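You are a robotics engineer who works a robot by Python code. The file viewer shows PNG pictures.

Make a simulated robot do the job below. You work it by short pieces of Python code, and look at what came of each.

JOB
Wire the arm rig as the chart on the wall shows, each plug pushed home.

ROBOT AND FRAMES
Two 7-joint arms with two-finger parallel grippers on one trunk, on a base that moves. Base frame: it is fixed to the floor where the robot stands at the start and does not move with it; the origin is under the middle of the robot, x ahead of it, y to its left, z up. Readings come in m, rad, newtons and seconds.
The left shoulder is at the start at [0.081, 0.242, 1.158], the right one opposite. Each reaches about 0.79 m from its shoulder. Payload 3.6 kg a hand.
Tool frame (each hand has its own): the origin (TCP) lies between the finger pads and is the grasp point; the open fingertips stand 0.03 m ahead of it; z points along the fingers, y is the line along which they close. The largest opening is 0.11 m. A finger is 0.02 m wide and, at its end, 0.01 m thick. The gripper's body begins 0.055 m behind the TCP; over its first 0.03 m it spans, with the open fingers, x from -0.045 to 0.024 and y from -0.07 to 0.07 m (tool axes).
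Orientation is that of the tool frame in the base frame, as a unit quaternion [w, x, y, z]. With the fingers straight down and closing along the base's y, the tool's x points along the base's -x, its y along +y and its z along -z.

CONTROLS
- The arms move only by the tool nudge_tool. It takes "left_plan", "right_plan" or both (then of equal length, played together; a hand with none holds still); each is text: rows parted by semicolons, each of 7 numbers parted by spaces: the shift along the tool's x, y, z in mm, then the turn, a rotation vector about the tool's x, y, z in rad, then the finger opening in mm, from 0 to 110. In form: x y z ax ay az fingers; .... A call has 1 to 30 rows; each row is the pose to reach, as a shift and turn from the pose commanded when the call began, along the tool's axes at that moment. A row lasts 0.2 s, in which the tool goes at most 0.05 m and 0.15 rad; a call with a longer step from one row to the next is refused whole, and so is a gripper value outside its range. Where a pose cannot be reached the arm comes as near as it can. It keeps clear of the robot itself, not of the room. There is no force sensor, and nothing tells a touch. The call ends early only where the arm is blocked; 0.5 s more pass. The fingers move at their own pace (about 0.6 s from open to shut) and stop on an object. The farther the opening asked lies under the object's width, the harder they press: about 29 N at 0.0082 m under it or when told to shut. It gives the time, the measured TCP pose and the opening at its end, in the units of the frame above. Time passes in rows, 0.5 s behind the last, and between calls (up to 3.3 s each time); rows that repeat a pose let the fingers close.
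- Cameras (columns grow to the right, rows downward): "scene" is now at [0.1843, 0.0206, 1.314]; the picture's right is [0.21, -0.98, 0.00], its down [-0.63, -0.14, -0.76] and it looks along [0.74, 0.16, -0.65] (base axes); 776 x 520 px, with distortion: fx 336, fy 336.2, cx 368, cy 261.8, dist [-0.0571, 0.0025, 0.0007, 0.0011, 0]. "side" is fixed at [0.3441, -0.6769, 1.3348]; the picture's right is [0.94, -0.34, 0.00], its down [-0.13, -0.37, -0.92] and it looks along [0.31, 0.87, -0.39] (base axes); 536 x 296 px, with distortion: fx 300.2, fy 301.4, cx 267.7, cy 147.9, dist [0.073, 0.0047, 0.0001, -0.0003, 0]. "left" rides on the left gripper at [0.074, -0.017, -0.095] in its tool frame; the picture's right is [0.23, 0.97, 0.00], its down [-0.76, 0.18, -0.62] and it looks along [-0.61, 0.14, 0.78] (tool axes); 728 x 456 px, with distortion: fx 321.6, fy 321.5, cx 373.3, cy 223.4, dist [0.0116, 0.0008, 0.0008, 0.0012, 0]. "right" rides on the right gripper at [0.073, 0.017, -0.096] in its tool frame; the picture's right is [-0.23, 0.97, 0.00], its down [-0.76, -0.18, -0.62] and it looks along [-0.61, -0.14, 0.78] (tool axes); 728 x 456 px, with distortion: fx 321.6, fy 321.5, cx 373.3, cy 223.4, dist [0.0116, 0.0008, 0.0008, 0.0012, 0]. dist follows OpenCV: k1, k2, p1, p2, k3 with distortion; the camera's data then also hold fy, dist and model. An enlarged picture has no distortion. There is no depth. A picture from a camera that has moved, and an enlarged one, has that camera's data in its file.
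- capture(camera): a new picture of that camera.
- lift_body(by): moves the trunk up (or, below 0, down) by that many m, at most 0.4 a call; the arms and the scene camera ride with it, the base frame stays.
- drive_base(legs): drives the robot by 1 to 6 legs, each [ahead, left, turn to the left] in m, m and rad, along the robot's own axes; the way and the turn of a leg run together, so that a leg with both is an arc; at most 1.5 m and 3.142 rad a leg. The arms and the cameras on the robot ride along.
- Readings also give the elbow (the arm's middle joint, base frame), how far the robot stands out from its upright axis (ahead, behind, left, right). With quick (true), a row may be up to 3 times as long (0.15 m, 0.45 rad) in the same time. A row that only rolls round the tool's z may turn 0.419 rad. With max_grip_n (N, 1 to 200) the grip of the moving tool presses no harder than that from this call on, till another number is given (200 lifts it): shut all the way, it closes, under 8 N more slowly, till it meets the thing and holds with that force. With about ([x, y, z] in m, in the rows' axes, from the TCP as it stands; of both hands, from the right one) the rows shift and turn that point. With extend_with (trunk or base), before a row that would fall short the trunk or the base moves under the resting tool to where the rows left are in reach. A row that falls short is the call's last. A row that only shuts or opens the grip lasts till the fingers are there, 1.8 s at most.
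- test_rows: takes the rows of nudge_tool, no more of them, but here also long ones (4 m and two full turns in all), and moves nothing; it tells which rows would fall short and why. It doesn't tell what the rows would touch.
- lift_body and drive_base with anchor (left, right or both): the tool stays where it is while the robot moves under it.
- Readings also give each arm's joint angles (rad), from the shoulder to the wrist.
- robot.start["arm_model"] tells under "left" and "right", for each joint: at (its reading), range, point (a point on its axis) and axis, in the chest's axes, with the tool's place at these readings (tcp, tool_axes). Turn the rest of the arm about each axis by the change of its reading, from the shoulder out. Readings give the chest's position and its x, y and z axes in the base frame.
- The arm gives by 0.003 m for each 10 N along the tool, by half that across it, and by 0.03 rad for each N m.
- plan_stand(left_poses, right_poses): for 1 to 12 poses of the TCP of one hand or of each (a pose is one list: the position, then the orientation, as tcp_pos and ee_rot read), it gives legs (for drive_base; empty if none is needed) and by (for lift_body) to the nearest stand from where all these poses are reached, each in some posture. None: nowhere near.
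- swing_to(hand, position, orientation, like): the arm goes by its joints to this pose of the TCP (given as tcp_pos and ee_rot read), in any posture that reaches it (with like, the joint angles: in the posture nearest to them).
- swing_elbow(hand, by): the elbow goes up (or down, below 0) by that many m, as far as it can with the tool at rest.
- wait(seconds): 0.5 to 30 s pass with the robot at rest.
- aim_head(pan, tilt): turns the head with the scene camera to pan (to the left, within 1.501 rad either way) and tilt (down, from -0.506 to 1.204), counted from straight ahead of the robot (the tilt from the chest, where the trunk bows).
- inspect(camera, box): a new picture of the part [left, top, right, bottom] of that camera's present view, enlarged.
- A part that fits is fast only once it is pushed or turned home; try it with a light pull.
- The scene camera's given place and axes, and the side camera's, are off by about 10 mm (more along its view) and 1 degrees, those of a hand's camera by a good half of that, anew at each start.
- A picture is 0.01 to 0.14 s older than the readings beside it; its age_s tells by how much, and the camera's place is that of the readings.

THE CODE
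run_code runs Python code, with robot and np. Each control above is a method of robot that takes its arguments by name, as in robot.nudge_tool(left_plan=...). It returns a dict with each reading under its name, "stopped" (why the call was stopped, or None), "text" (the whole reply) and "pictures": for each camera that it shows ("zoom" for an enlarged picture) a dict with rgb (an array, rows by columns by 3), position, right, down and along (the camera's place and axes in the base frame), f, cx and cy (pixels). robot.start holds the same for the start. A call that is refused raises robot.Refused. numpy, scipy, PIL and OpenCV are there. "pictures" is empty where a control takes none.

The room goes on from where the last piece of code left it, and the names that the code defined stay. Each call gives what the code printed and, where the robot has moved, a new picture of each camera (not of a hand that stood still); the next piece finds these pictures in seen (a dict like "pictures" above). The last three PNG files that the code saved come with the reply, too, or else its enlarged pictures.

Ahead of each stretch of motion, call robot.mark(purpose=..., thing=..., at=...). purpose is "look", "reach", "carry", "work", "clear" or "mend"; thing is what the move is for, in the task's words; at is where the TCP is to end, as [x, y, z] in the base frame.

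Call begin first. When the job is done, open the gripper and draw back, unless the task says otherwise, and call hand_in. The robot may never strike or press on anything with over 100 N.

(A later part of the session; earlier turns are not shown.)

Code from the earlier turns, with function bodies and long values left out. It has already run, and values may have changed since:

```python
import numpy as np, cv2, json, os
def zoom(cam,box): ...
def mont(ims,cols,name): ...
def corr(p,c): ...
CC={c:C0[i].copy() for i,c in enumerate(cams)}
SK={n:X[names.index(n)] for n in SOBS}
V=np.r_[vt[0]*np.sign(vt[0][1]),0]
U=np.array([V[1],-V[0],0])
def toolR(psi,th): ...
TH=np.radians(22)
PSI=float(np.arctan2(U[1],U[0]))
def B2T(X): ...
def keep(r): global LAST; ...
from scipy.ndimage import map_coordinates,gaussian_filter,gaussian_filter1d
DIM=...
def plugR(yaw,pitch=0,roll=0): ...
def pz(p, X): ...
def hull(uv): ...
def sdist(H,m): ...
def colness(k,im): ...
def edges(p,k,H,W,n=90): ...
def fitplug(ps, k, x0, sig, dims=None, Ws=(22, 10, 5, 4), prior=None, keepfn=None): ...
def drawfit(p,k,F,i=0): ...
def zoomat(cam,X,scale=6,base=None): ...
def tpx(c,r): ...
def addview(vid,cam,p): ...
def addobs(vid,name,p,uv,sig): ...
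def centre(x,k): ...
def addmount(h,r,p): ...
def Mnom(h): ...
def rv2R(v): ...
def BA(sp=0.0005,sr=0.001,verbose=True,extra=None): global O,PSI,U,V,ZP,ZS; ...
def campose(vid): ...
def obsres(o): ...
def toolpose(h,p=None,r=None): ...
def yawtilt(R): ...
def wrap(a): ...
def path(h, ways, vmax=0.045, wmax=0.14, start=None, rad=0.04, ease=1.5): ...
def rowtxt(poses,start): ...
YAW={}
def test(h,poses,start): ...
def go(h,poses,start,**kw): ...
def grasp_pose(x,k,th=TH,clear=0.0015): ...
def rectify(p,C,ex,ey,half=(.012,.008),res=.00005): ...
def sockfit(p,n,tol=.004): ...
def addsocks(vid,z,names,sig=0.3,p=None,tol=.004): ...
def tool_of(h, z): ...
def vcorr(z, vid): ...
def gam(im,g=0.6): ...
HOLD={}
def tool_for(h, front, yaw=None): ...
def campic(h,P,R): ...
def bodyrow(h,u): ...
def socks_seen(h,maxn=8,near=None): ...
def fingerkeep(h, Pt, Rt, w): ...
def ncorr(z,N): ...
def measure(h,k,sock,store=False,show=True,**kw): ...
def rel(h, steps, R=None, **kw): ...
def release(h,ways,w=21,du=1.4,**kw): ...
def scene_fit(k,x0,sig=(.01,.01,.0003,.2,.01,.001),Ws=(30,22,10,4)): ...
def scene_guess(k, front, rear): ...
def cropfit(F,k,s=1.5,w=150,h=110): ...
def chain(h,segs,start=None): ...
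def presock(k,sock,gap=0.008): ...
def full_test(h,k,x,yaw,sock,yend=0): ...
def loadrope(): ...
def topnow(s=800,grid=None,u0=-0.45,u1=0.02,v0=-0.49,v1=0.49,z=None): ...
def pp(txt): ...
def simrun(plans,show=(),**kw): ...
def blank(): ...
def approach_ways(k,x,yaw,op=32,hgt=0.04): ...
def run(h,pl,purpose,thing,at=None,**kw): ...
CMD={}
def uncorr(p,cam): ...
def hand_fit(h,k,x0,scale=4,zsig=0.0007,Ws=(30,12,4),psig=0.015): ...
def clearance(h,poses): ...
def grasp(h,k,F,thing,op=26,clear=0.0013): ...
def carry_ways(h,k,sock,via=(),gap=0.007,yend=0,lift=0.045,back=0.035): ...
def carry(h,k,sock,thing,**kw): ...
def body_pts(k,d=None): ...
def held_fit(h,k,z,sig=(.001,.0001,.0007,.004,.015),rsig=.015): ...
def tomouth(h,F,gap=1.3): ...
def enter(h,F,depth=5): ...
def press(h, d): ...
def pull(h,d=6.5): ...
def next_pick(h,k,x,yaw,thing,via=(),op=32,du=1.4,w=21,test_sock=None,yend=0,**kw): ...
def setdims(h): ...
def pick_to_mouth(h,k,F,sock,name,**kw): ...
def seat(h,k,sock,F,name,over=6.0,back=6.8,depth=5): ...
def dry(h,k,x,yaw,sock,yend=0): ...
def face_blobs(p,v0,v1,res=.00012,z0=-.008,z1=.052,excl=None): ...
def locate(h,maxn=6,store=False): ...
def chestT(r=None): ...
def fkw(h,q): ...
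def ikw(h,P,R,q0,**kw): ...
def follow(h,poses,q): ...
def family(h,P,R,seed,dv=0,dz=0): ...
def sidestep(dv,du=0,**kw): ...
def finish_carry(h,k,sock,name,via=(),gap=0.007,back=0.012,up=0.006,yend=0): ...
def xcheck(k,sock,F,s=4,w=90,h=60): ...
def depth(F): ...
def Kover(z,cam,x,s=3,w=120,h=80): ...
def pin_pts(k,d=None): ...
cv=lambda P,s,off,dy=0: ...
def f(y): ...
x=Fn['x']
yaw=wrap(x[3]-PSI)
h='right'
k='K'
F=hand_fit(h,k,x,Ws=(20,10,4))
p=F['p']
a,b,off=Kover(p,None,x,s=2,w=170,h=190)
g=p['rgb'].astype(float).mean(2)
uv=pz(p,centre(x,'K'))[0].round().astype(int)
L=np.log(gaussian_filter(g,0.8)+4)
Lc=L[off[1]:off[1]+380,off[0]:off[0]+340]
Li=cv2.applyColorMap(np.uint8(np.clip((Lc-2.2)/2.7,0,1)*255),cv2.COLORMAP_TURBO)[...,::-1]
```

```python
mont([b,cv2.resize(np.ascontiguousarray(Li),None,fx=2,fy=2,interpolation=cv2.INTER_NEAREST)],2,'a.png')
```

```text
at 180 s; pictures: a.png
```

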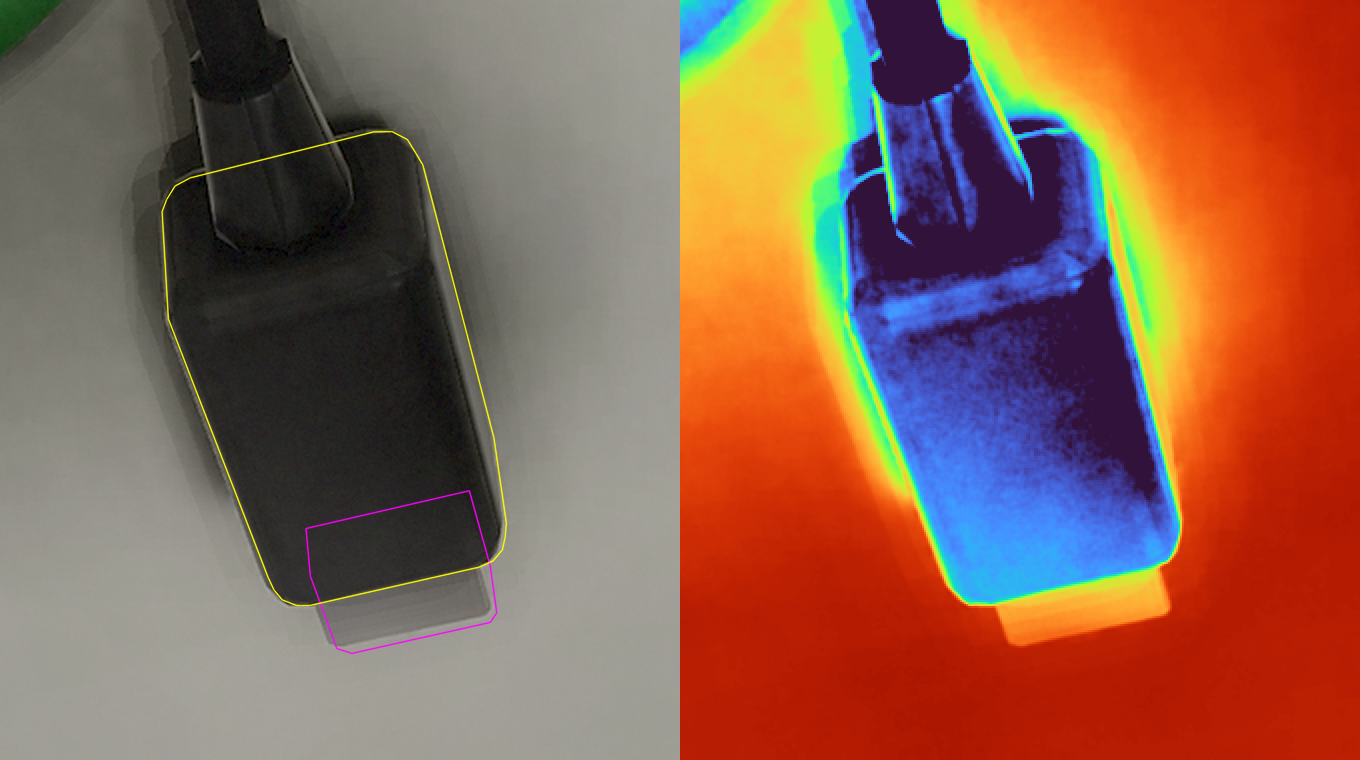

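```python
F['x']=x.copy();F['x'][:3]-=U*0.00015
xg=F['x'].copy()
Fh=grasp(h,k,F,'black plug for CAM',op=26)
Rg=toolR(YAW[h],TH);G=CMD[h][0];HK=(Rg.T@(xg[:3]-G),Rg.T@plugR(*xg[3:]));HOLD[h]=HK
p=Fh['p'];base=robot.capture(camera=h)['pictures'][h];Pt,Rt=tool_of(h,base)
def heldx(Pt,Rt,H):
    Rw=Rt@H[1];a=Rw[:,0];y=np.arctan2(a[1],a[0]);pi=np.arcsin(a[2]);R0=plugR(y,pi,0);E=R0.T@Rw
    return np.r_[Pt+Rt@H[0],y,pi,np.arctan2(E[2,1],E[1,1])]
xe=heldx(Pt,Rt,HK);print(B2T(xe[:3]),np.degrees(xe[3:]))
a,b,off=Kover(p,None,xe,s=2,w=200,h=200)
mont([a,b],2,'a.png')
```

```text
t 182.1 right T [-0.2673  0.039   0.8814] err mm [-3.   0.2 -1.1] rot [ 3. -2.  0.] grip 0.016 q [ 1.71  0.74 -1.9   2.12  1.8  -1.08 -0.09] elbow [-0.33 -0.3   1.14]
expected [-12.57  -0.    32.99] held [-13.13   0.04  33.27] pitch -0.06 [30] [0.43]
[-0.2684  0.0634  0.8568] [115.0498   0.011   -0.1098]
at 182 s; pictures: scene, right, side, a.png
```

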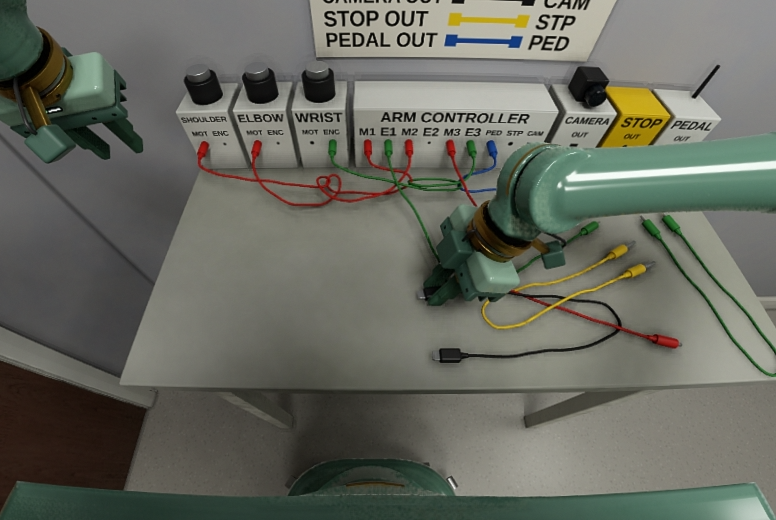

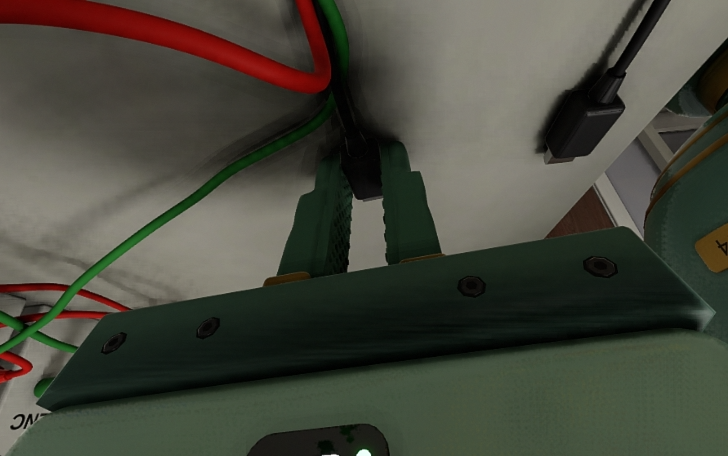

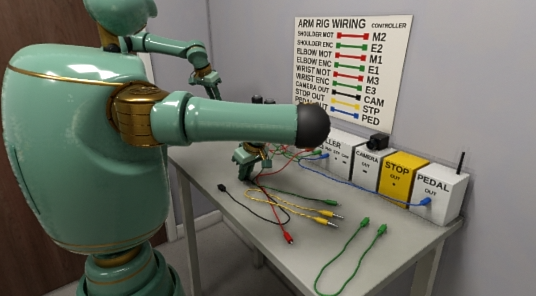

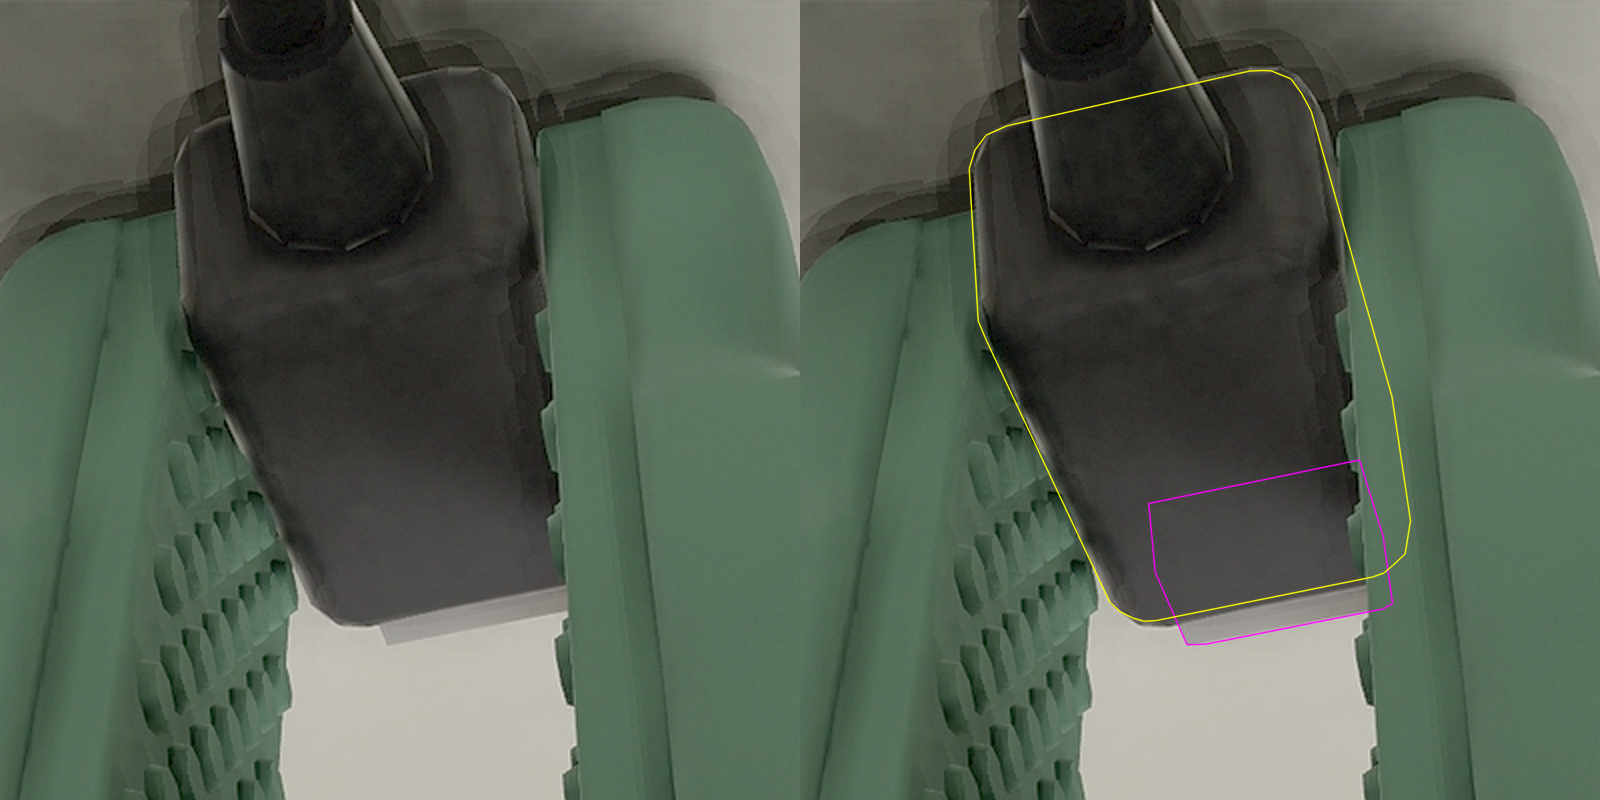

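```python
refK=Fh['p'];refx=xe.copy();refst=(Pt,Rt)
r=carry(h,k,'CAM','black plug to CAM',via=[(-0.235,-0.03,0.965),(-0.14,-0.125,0.97)],lift=0.06,back=0.025)
def measureK(h,sock,H=None,s=2):
    H=H or HOLD[h];base,N,ns,rms=locate(h);Pt,Rt=tool_of(h,ncorr(base,N))
    z=ncorr(zoomat(h,Pt+Rt@(H[0]-0.006*H[1][:,0]),4.5,base),N);p=corr(z,CC[h]);Pt,Rt=tool_of(h,z);xe=heldx(Pt,Rt,H)
    F=dict(x=xe,p=p,st=(Pt,Rt),N=N,z=z,c=H[0],R=H[1]);ax=plugR(*xe[3:])[:,0];F['e']=B2T(xe[:3]+ax*DIM['K']['Lp'])-B2T(SK[sock]);F['ef']=B2T(xe[:3])-B2T(SK[sock])
    print(ns,'rms',rms and round(rms,2),'N',(N*1000).round(1),'| pitch %.2f yaw %.2f roll %.2f'%tuple(np.degrees([xe[4],wrap(xe[3]-PSI),xe[5]])),'tip mm',(F['e']*1000).round(2),'face mm',(F['ef']*1000).round(2))
    a,b,off=Kover(p,None,xe,s=s,w=200,h=200);mont([a,b],2,'a.png');return F
F=measureK(h,'CAM');xcheck('K','CAM',F)
```

```text
clearance 0.027
t 186.0 right T [-0.0389 -0.1444  0.9373] err mm [ 1.5 -0.1  1.4] rot [-1.  0.  2.] grip 0.016 q [ 1.92  0.78 -2.    1.55  1.73 -1.18  1.18] elbow [-0.34 -0.31  1.19]
2 sockets 13 letters rms 0.34 N [-0.2 -0.1 -0.2  1.2  0.3 -0.6] | pitch -0.02 yaw 0.08 roll -0.09 tip mm [-6.33 -1.01  2.09] face mm [-15.62  -1.02   2.09]
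at 186 s; pictures: scene, right, side, a.png, m.png
```

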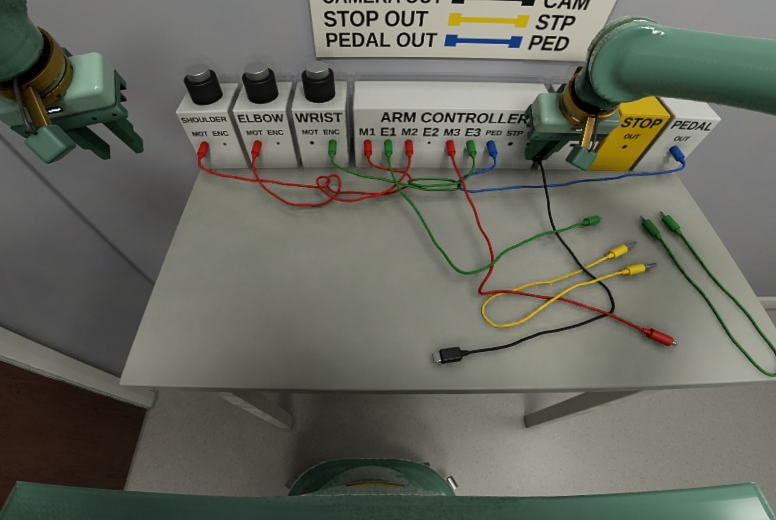

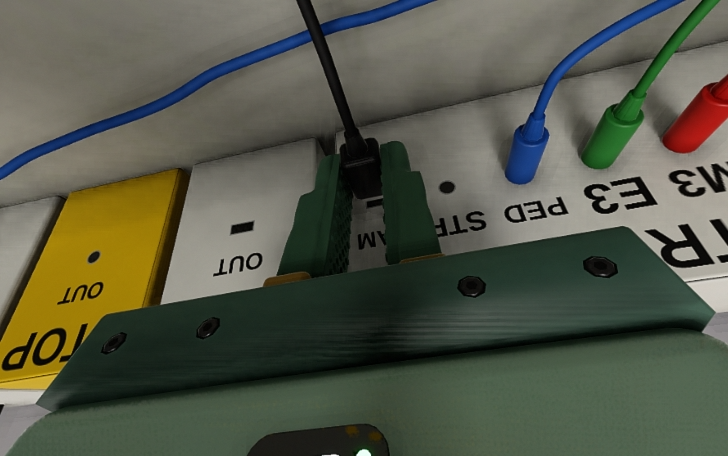

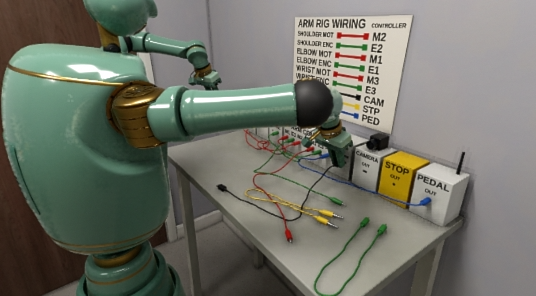

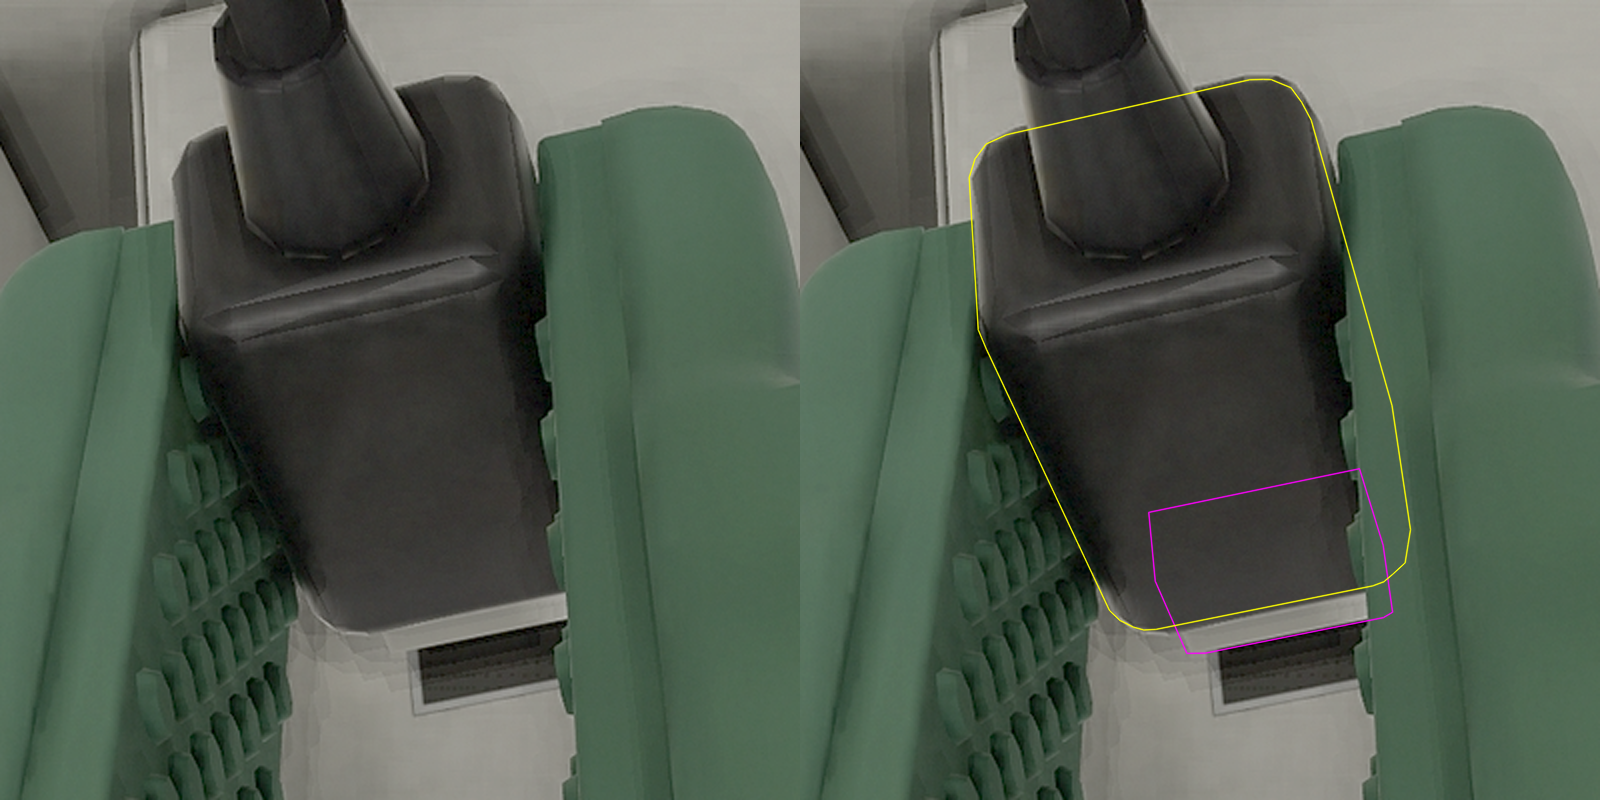

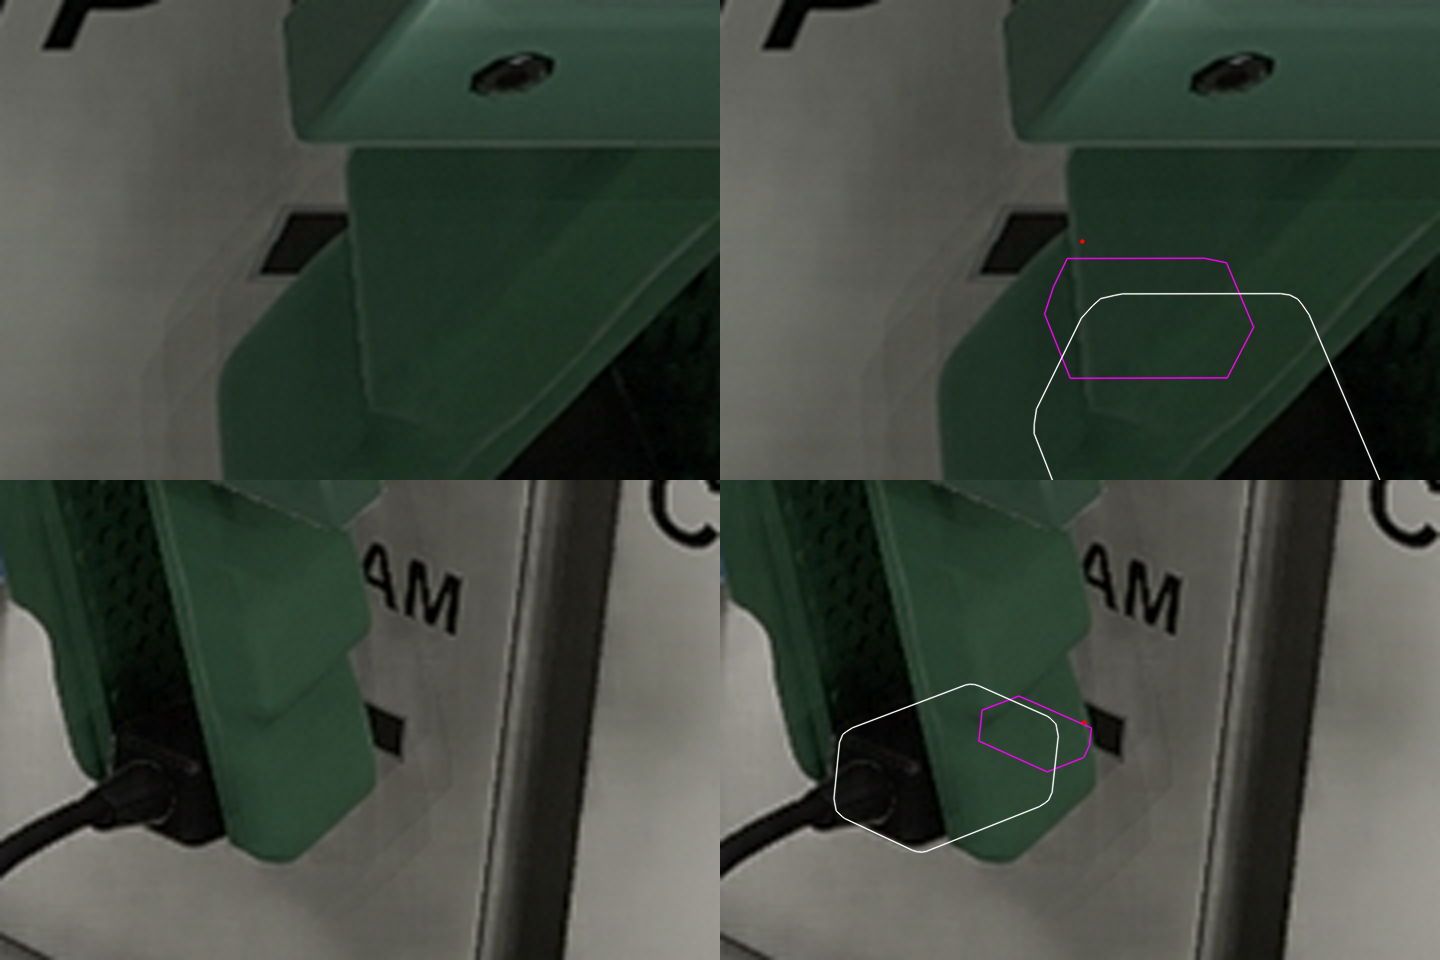

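```python
robot.mark(purpose='work',thing='black plug into CAM',at=(toolpose(h)[0]+U*(DIM[k]['Lp']-F['e'][0])).tolist())
tomouth(h,F);F=measureK(h,'CAM')
def Ksock(F,sock,s=4):
    p=F['p'];uv=pz(p,SK[sock])[0].round().astype(int);off=np.maximum(uv-[110,80],0);im=cv2.resize(gam(p['rgb'],.55)[off[1]:off[1]+160,off[0]:off[0]+220],None,fx=s,fy=s,interpolation=cv2.INTER_CUBIC);im2=im.copy();T=lambda q:np.round(((q-off+.5)*s-.5)*8).astype(np.int32)
    cv2.polylines(im2,[T(pz(p,np.array([SK[sock]+V*a*.0075+[0,0,b*.0032] for a,b in((1,1),(1,-1),(-1,-1),(-1,1))])))],True,(255,0,0),1,cv2.LINE_AA,3)
    x=F['x']
    for P_,c in((pin_pts('K'),(255,0,255)),(body_pts('K'),(255,255,0))): cv2.polylines(im2,[T(hull(pz(p,x[:3]+P_@plugR(*x[3:]).T)))],True,c,1,cv2.LINE_AA,3)
    mont([im,im2],2,'m.png')
Ksock(F,'CAM')
```

```text
t 186.9 stopped None moved mm [ 5.1  0.1 -1. ] grip 0.016
2 sockets 11 letters rms 0.4 N [-0.9  0.7 -0.8  0.4  0.2  1.1] | pitch 0.00 yaw 0.07 roll -0.08 tip mm [-1.18  0.16 -0.38] face mm [-10.47   0.15  -0.38]
at 187 s; pictures: scene, right, side, a.png, m.png
```

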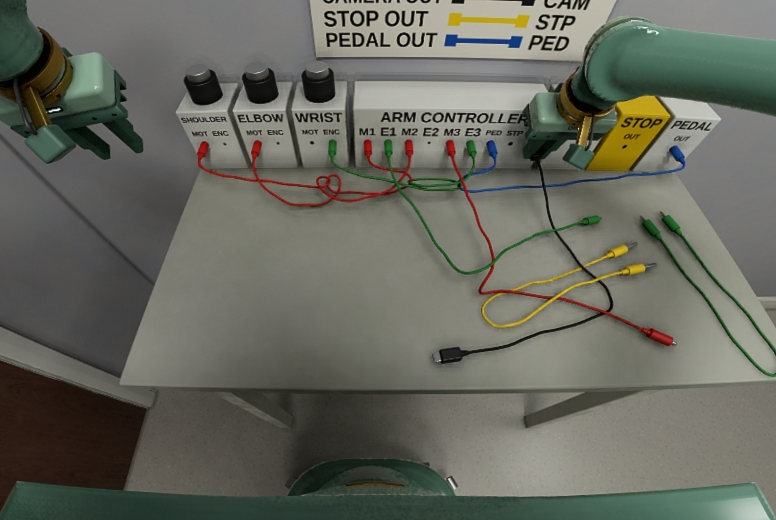

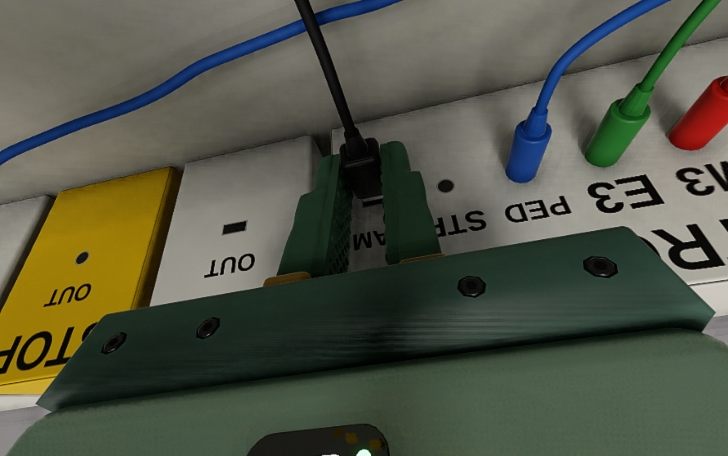

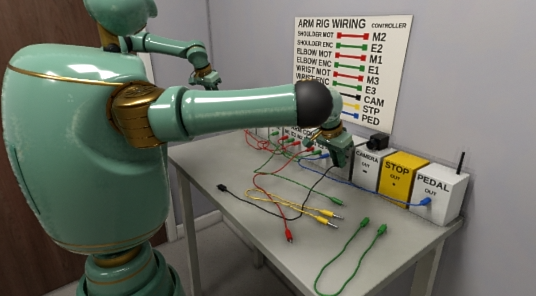

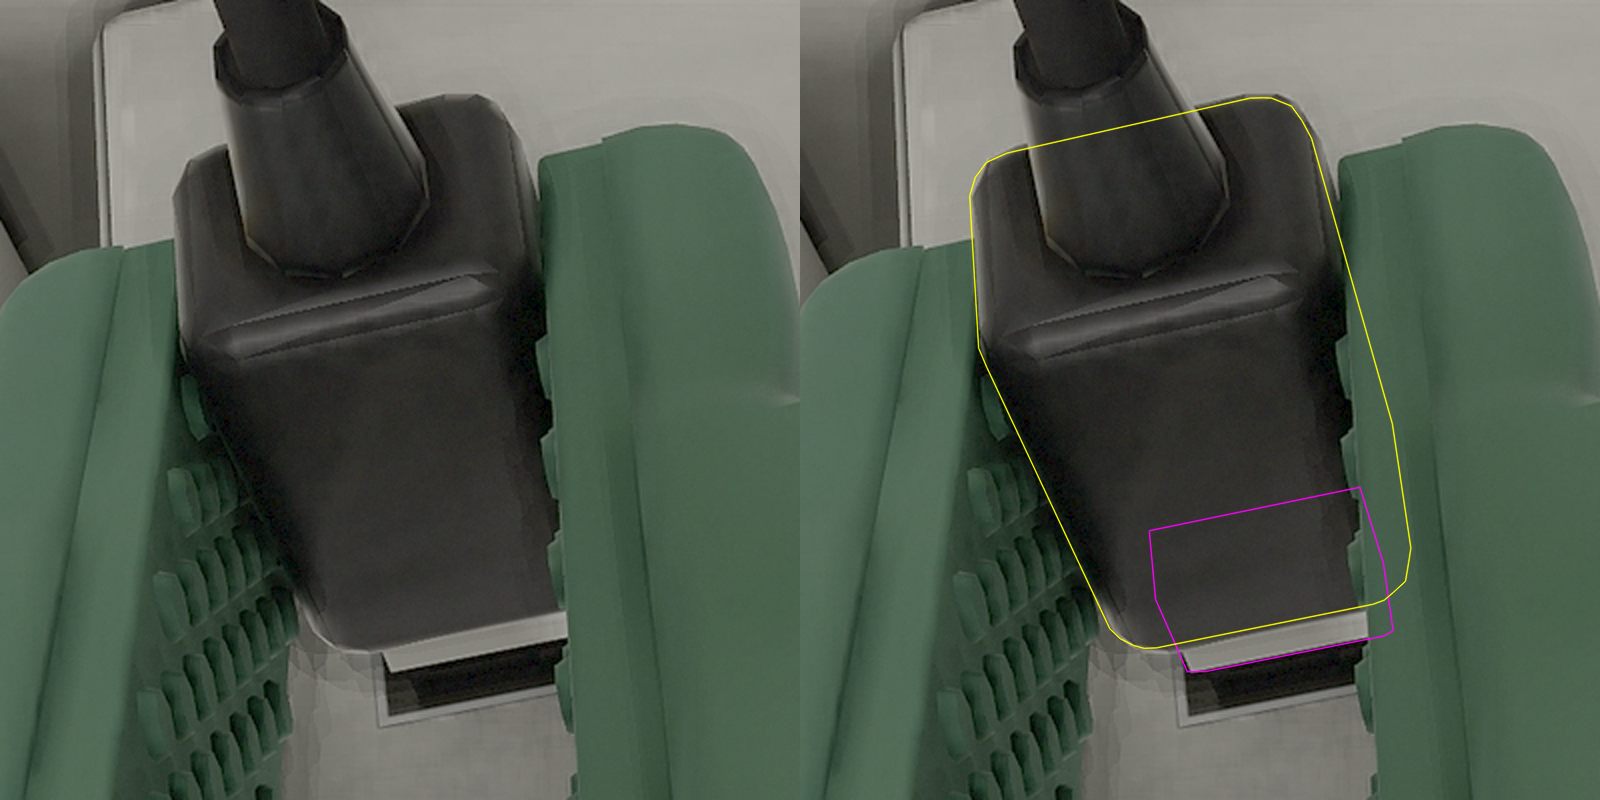

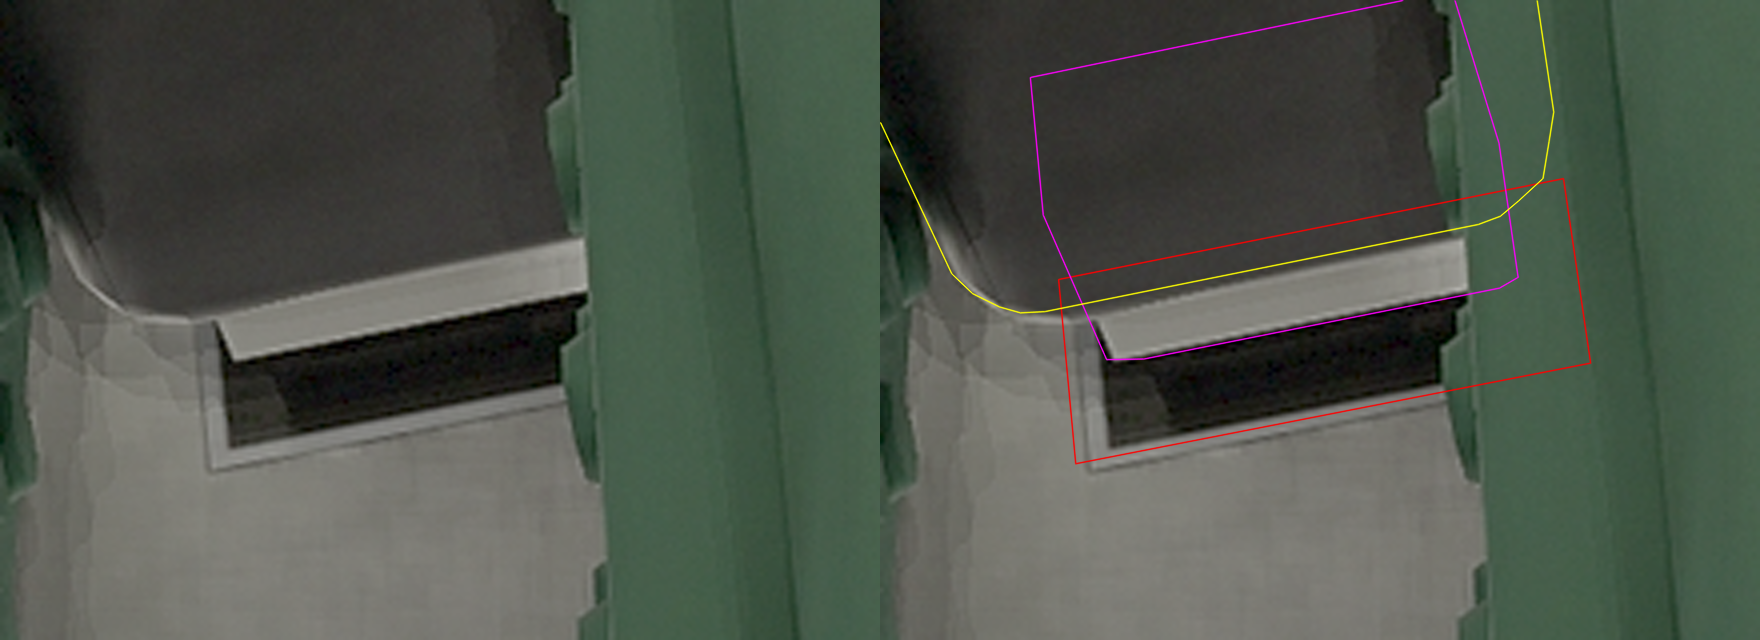

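```python
base=robot.capture(camera=h)['pictures'][h]
def faceview(cam,sock,base,N=None,s=30000,w=0.012,hh=0.008,scale=6):
    z=zoomat(cam,SK[sock],scale,base);p=corr(ncorr(z,N) if N is not None else z,CC[cam])
    vv,zz=np.meshgrid(np.arange(w,-w,-1/s),np.arange(hh,-hh,-1/s));X=SK[sock]+vv[...,None]*V+zz[...,None]*np.array([0,0,1.]);uv=pz(p,X.reshape(-1,3)).reshape(*vv.shape,2).astype(np.float32)
    im=gam(cv2.remap(p['rgb'],uv[...,0],uv[...,1],cv2.INTER_CUBIC),.6).copy()
    for i in range(-11,12): cv2.line(im,(int((w-i/1000)*s),0),(int((w-i/1000)*s),25 if i%5 else 60),(255,0,0),1)
    for i in range(-7,8): cv2.line(im,(0,int((hh-i/1000)*s)),(25 if i%5 else 60,int((hh-i/1000)*s)),(255,0,0),1)
    return im
bs=robot.capture(camera='scene')['pictures']['scene']
mont([faceview(h,'CO',base,F['N']),faceview(h,'CAM',base,F['N']),faceview('scene','CO',bs),faceview('scene','CAM',bs)],2,'m.png')
```

```text
at 187 s; pictures: m.png
```

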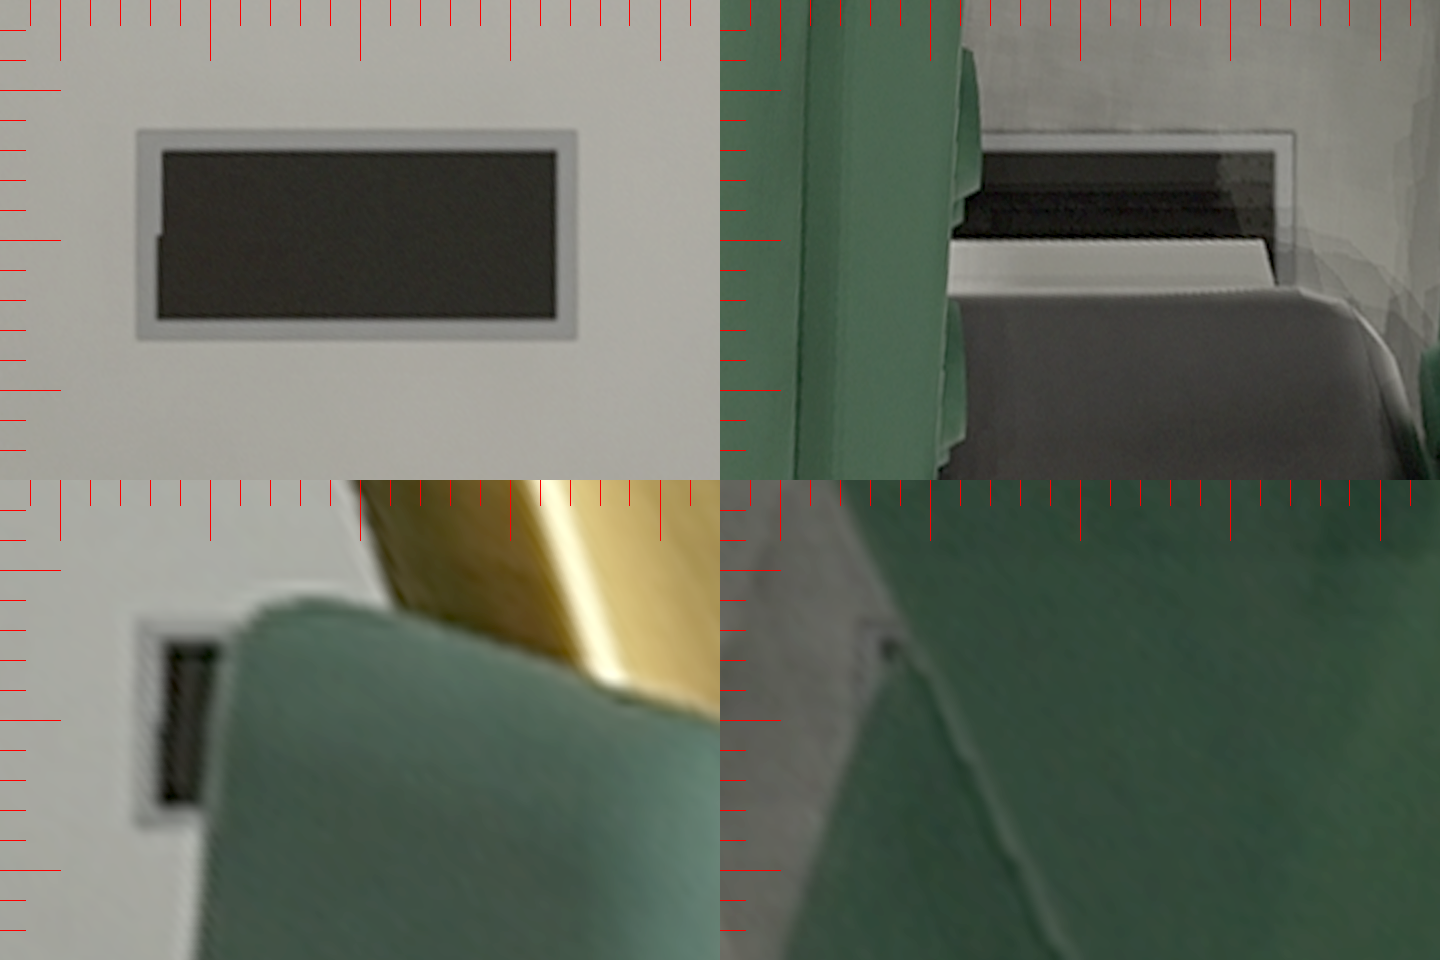

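```python
z=zoomat(h,SK['CO'],14,base);im1=gam(np.clip(z['rgb'].astype(float)*3,0,255).astype(np.uint8),.7)
zs=zoom('scene',[428,346,466,366]);im2=gam(zs['rgb'],.7)
zd=zoom('side',[210,180,236,194]);im3=gam(zd['rgb'],.7)
z=zoomat(h,SK['CAM'],14,base);im4=gam(np.clip(z['rgb'].astype(float)*3,0,255).astype(np.uint8),.7)
mont([im1,im2,im3,im4],2,'m.png')
```

```text
at 187 s; pictures: m.png
```

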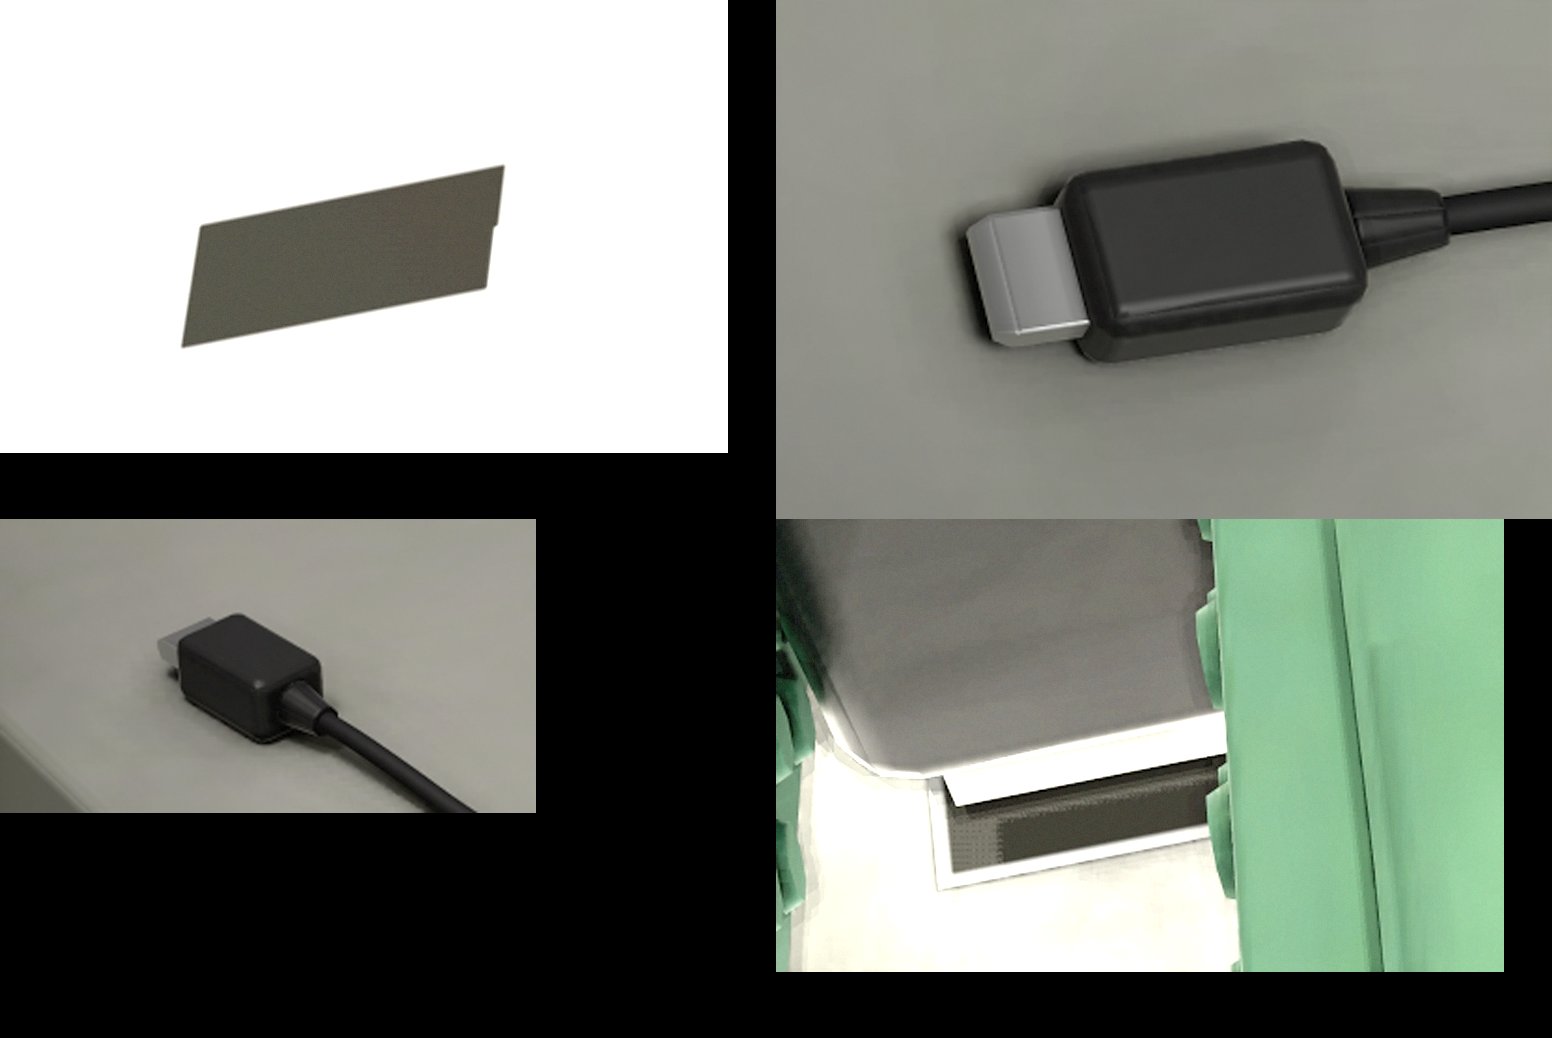

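```python
enter(h,F,5);F=measureK(h,'CAM')
```

```text
t 187.8 stopped None moved mm [ 4.1 -0.4 -1.1] grip 0.016
2 sockets 13 letters rms 0.39 N [-1.1 -1.9 -0.4 -0.5 -0.1 -0.3] | pitch -0.42 yaw 0.12 roll -0.09 tip mm [ 3.52  0.06 -0.58] face mm [-5.77  0.04 -0.51]
at 188 s; pictures: scene, right, side, a.png
```

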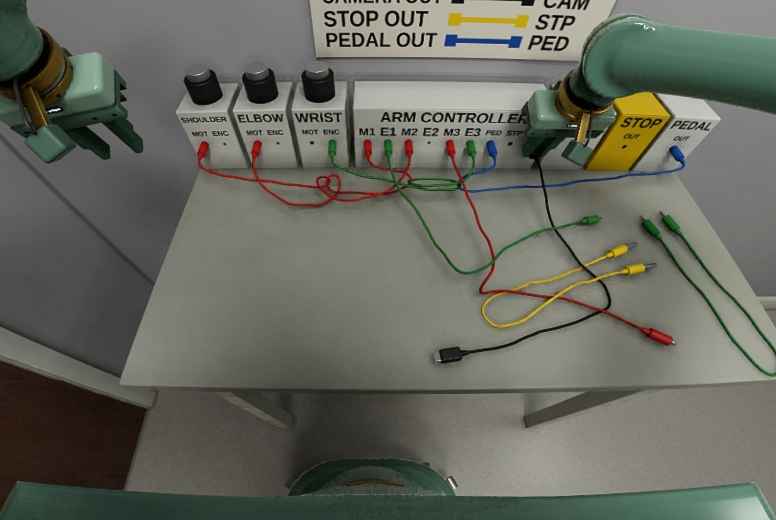

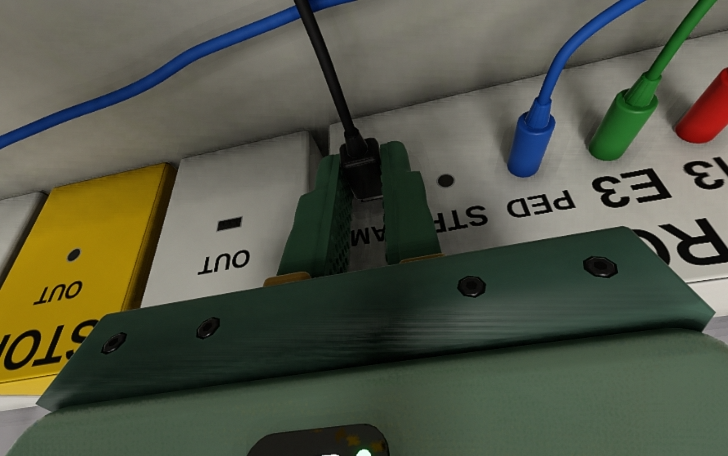

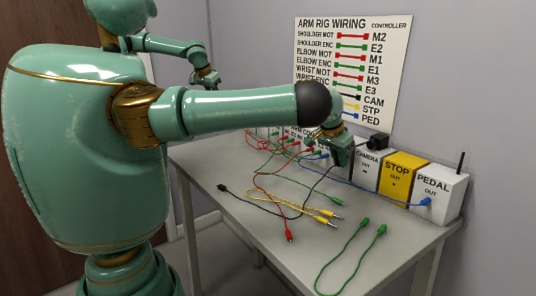

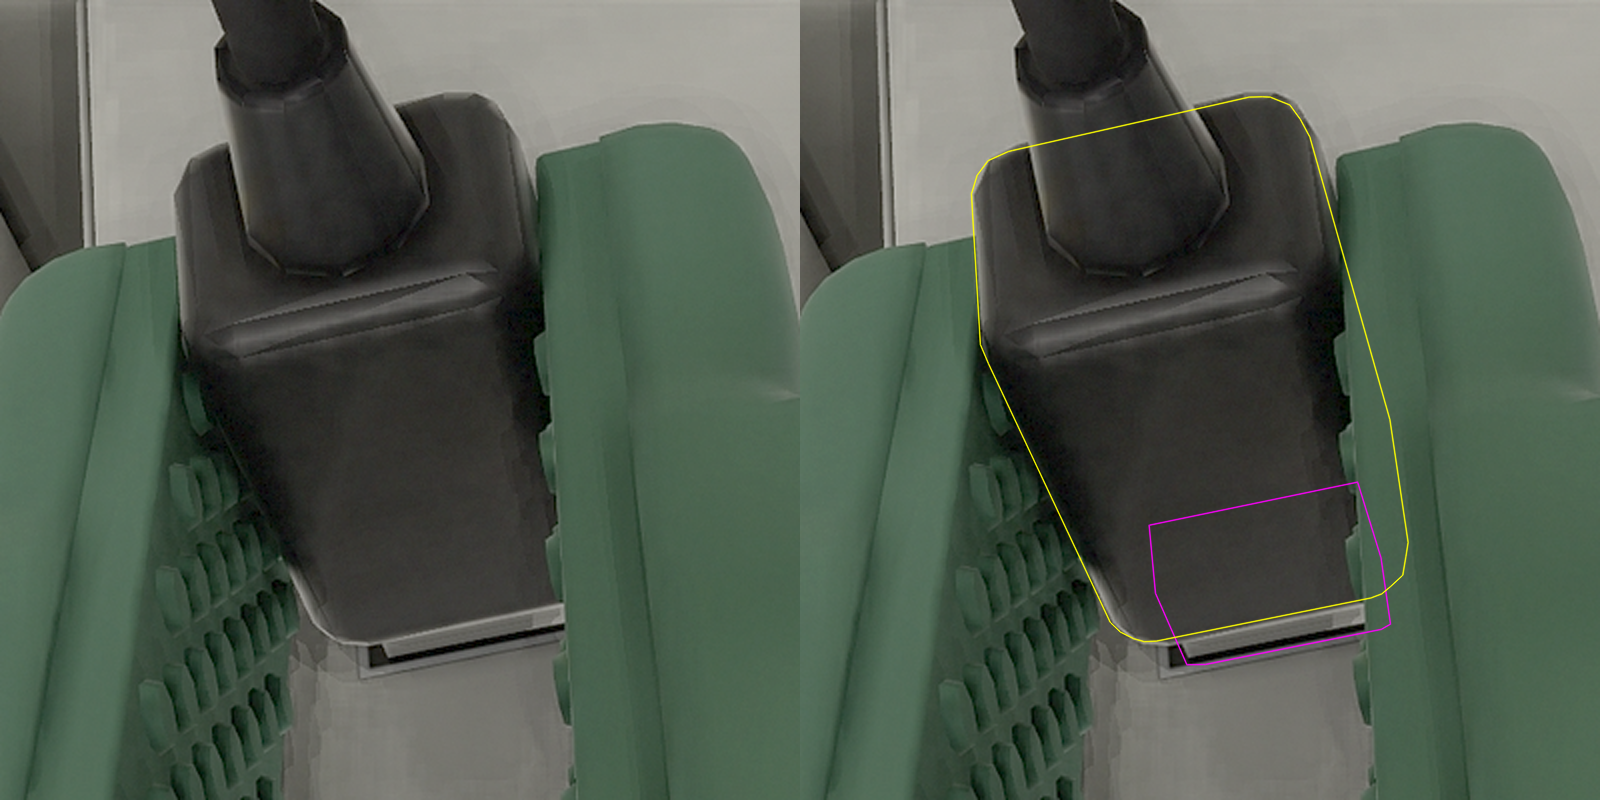

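```python
d=9.3-5+7.0;back=7.8
rel(h,[(d/2,0,0,0),(d,0,0,0),(d,0,0,0),(d-back*0.55,0,0,0),(d-back,0,0,0)])
F=measureK(h,'CAM');print(depth(F))
```

```text
t 189.2 stopped None moved mm [ 6.6  0.9 -0.2] grip 0.016
2 sockets 12 letters rms 0.43 N [-0.5 -0.1 -0.5 -0.3 -0.  -0.1] | pitch -0.03 yaw 0.08 roll -0.11 tip mm [10.45 -0.29 -0.67] face mm [ 1.16 -0.3  -0.66]
-0.03827459586447997
at 190 s; pictures: scene, right, side, a.png
```

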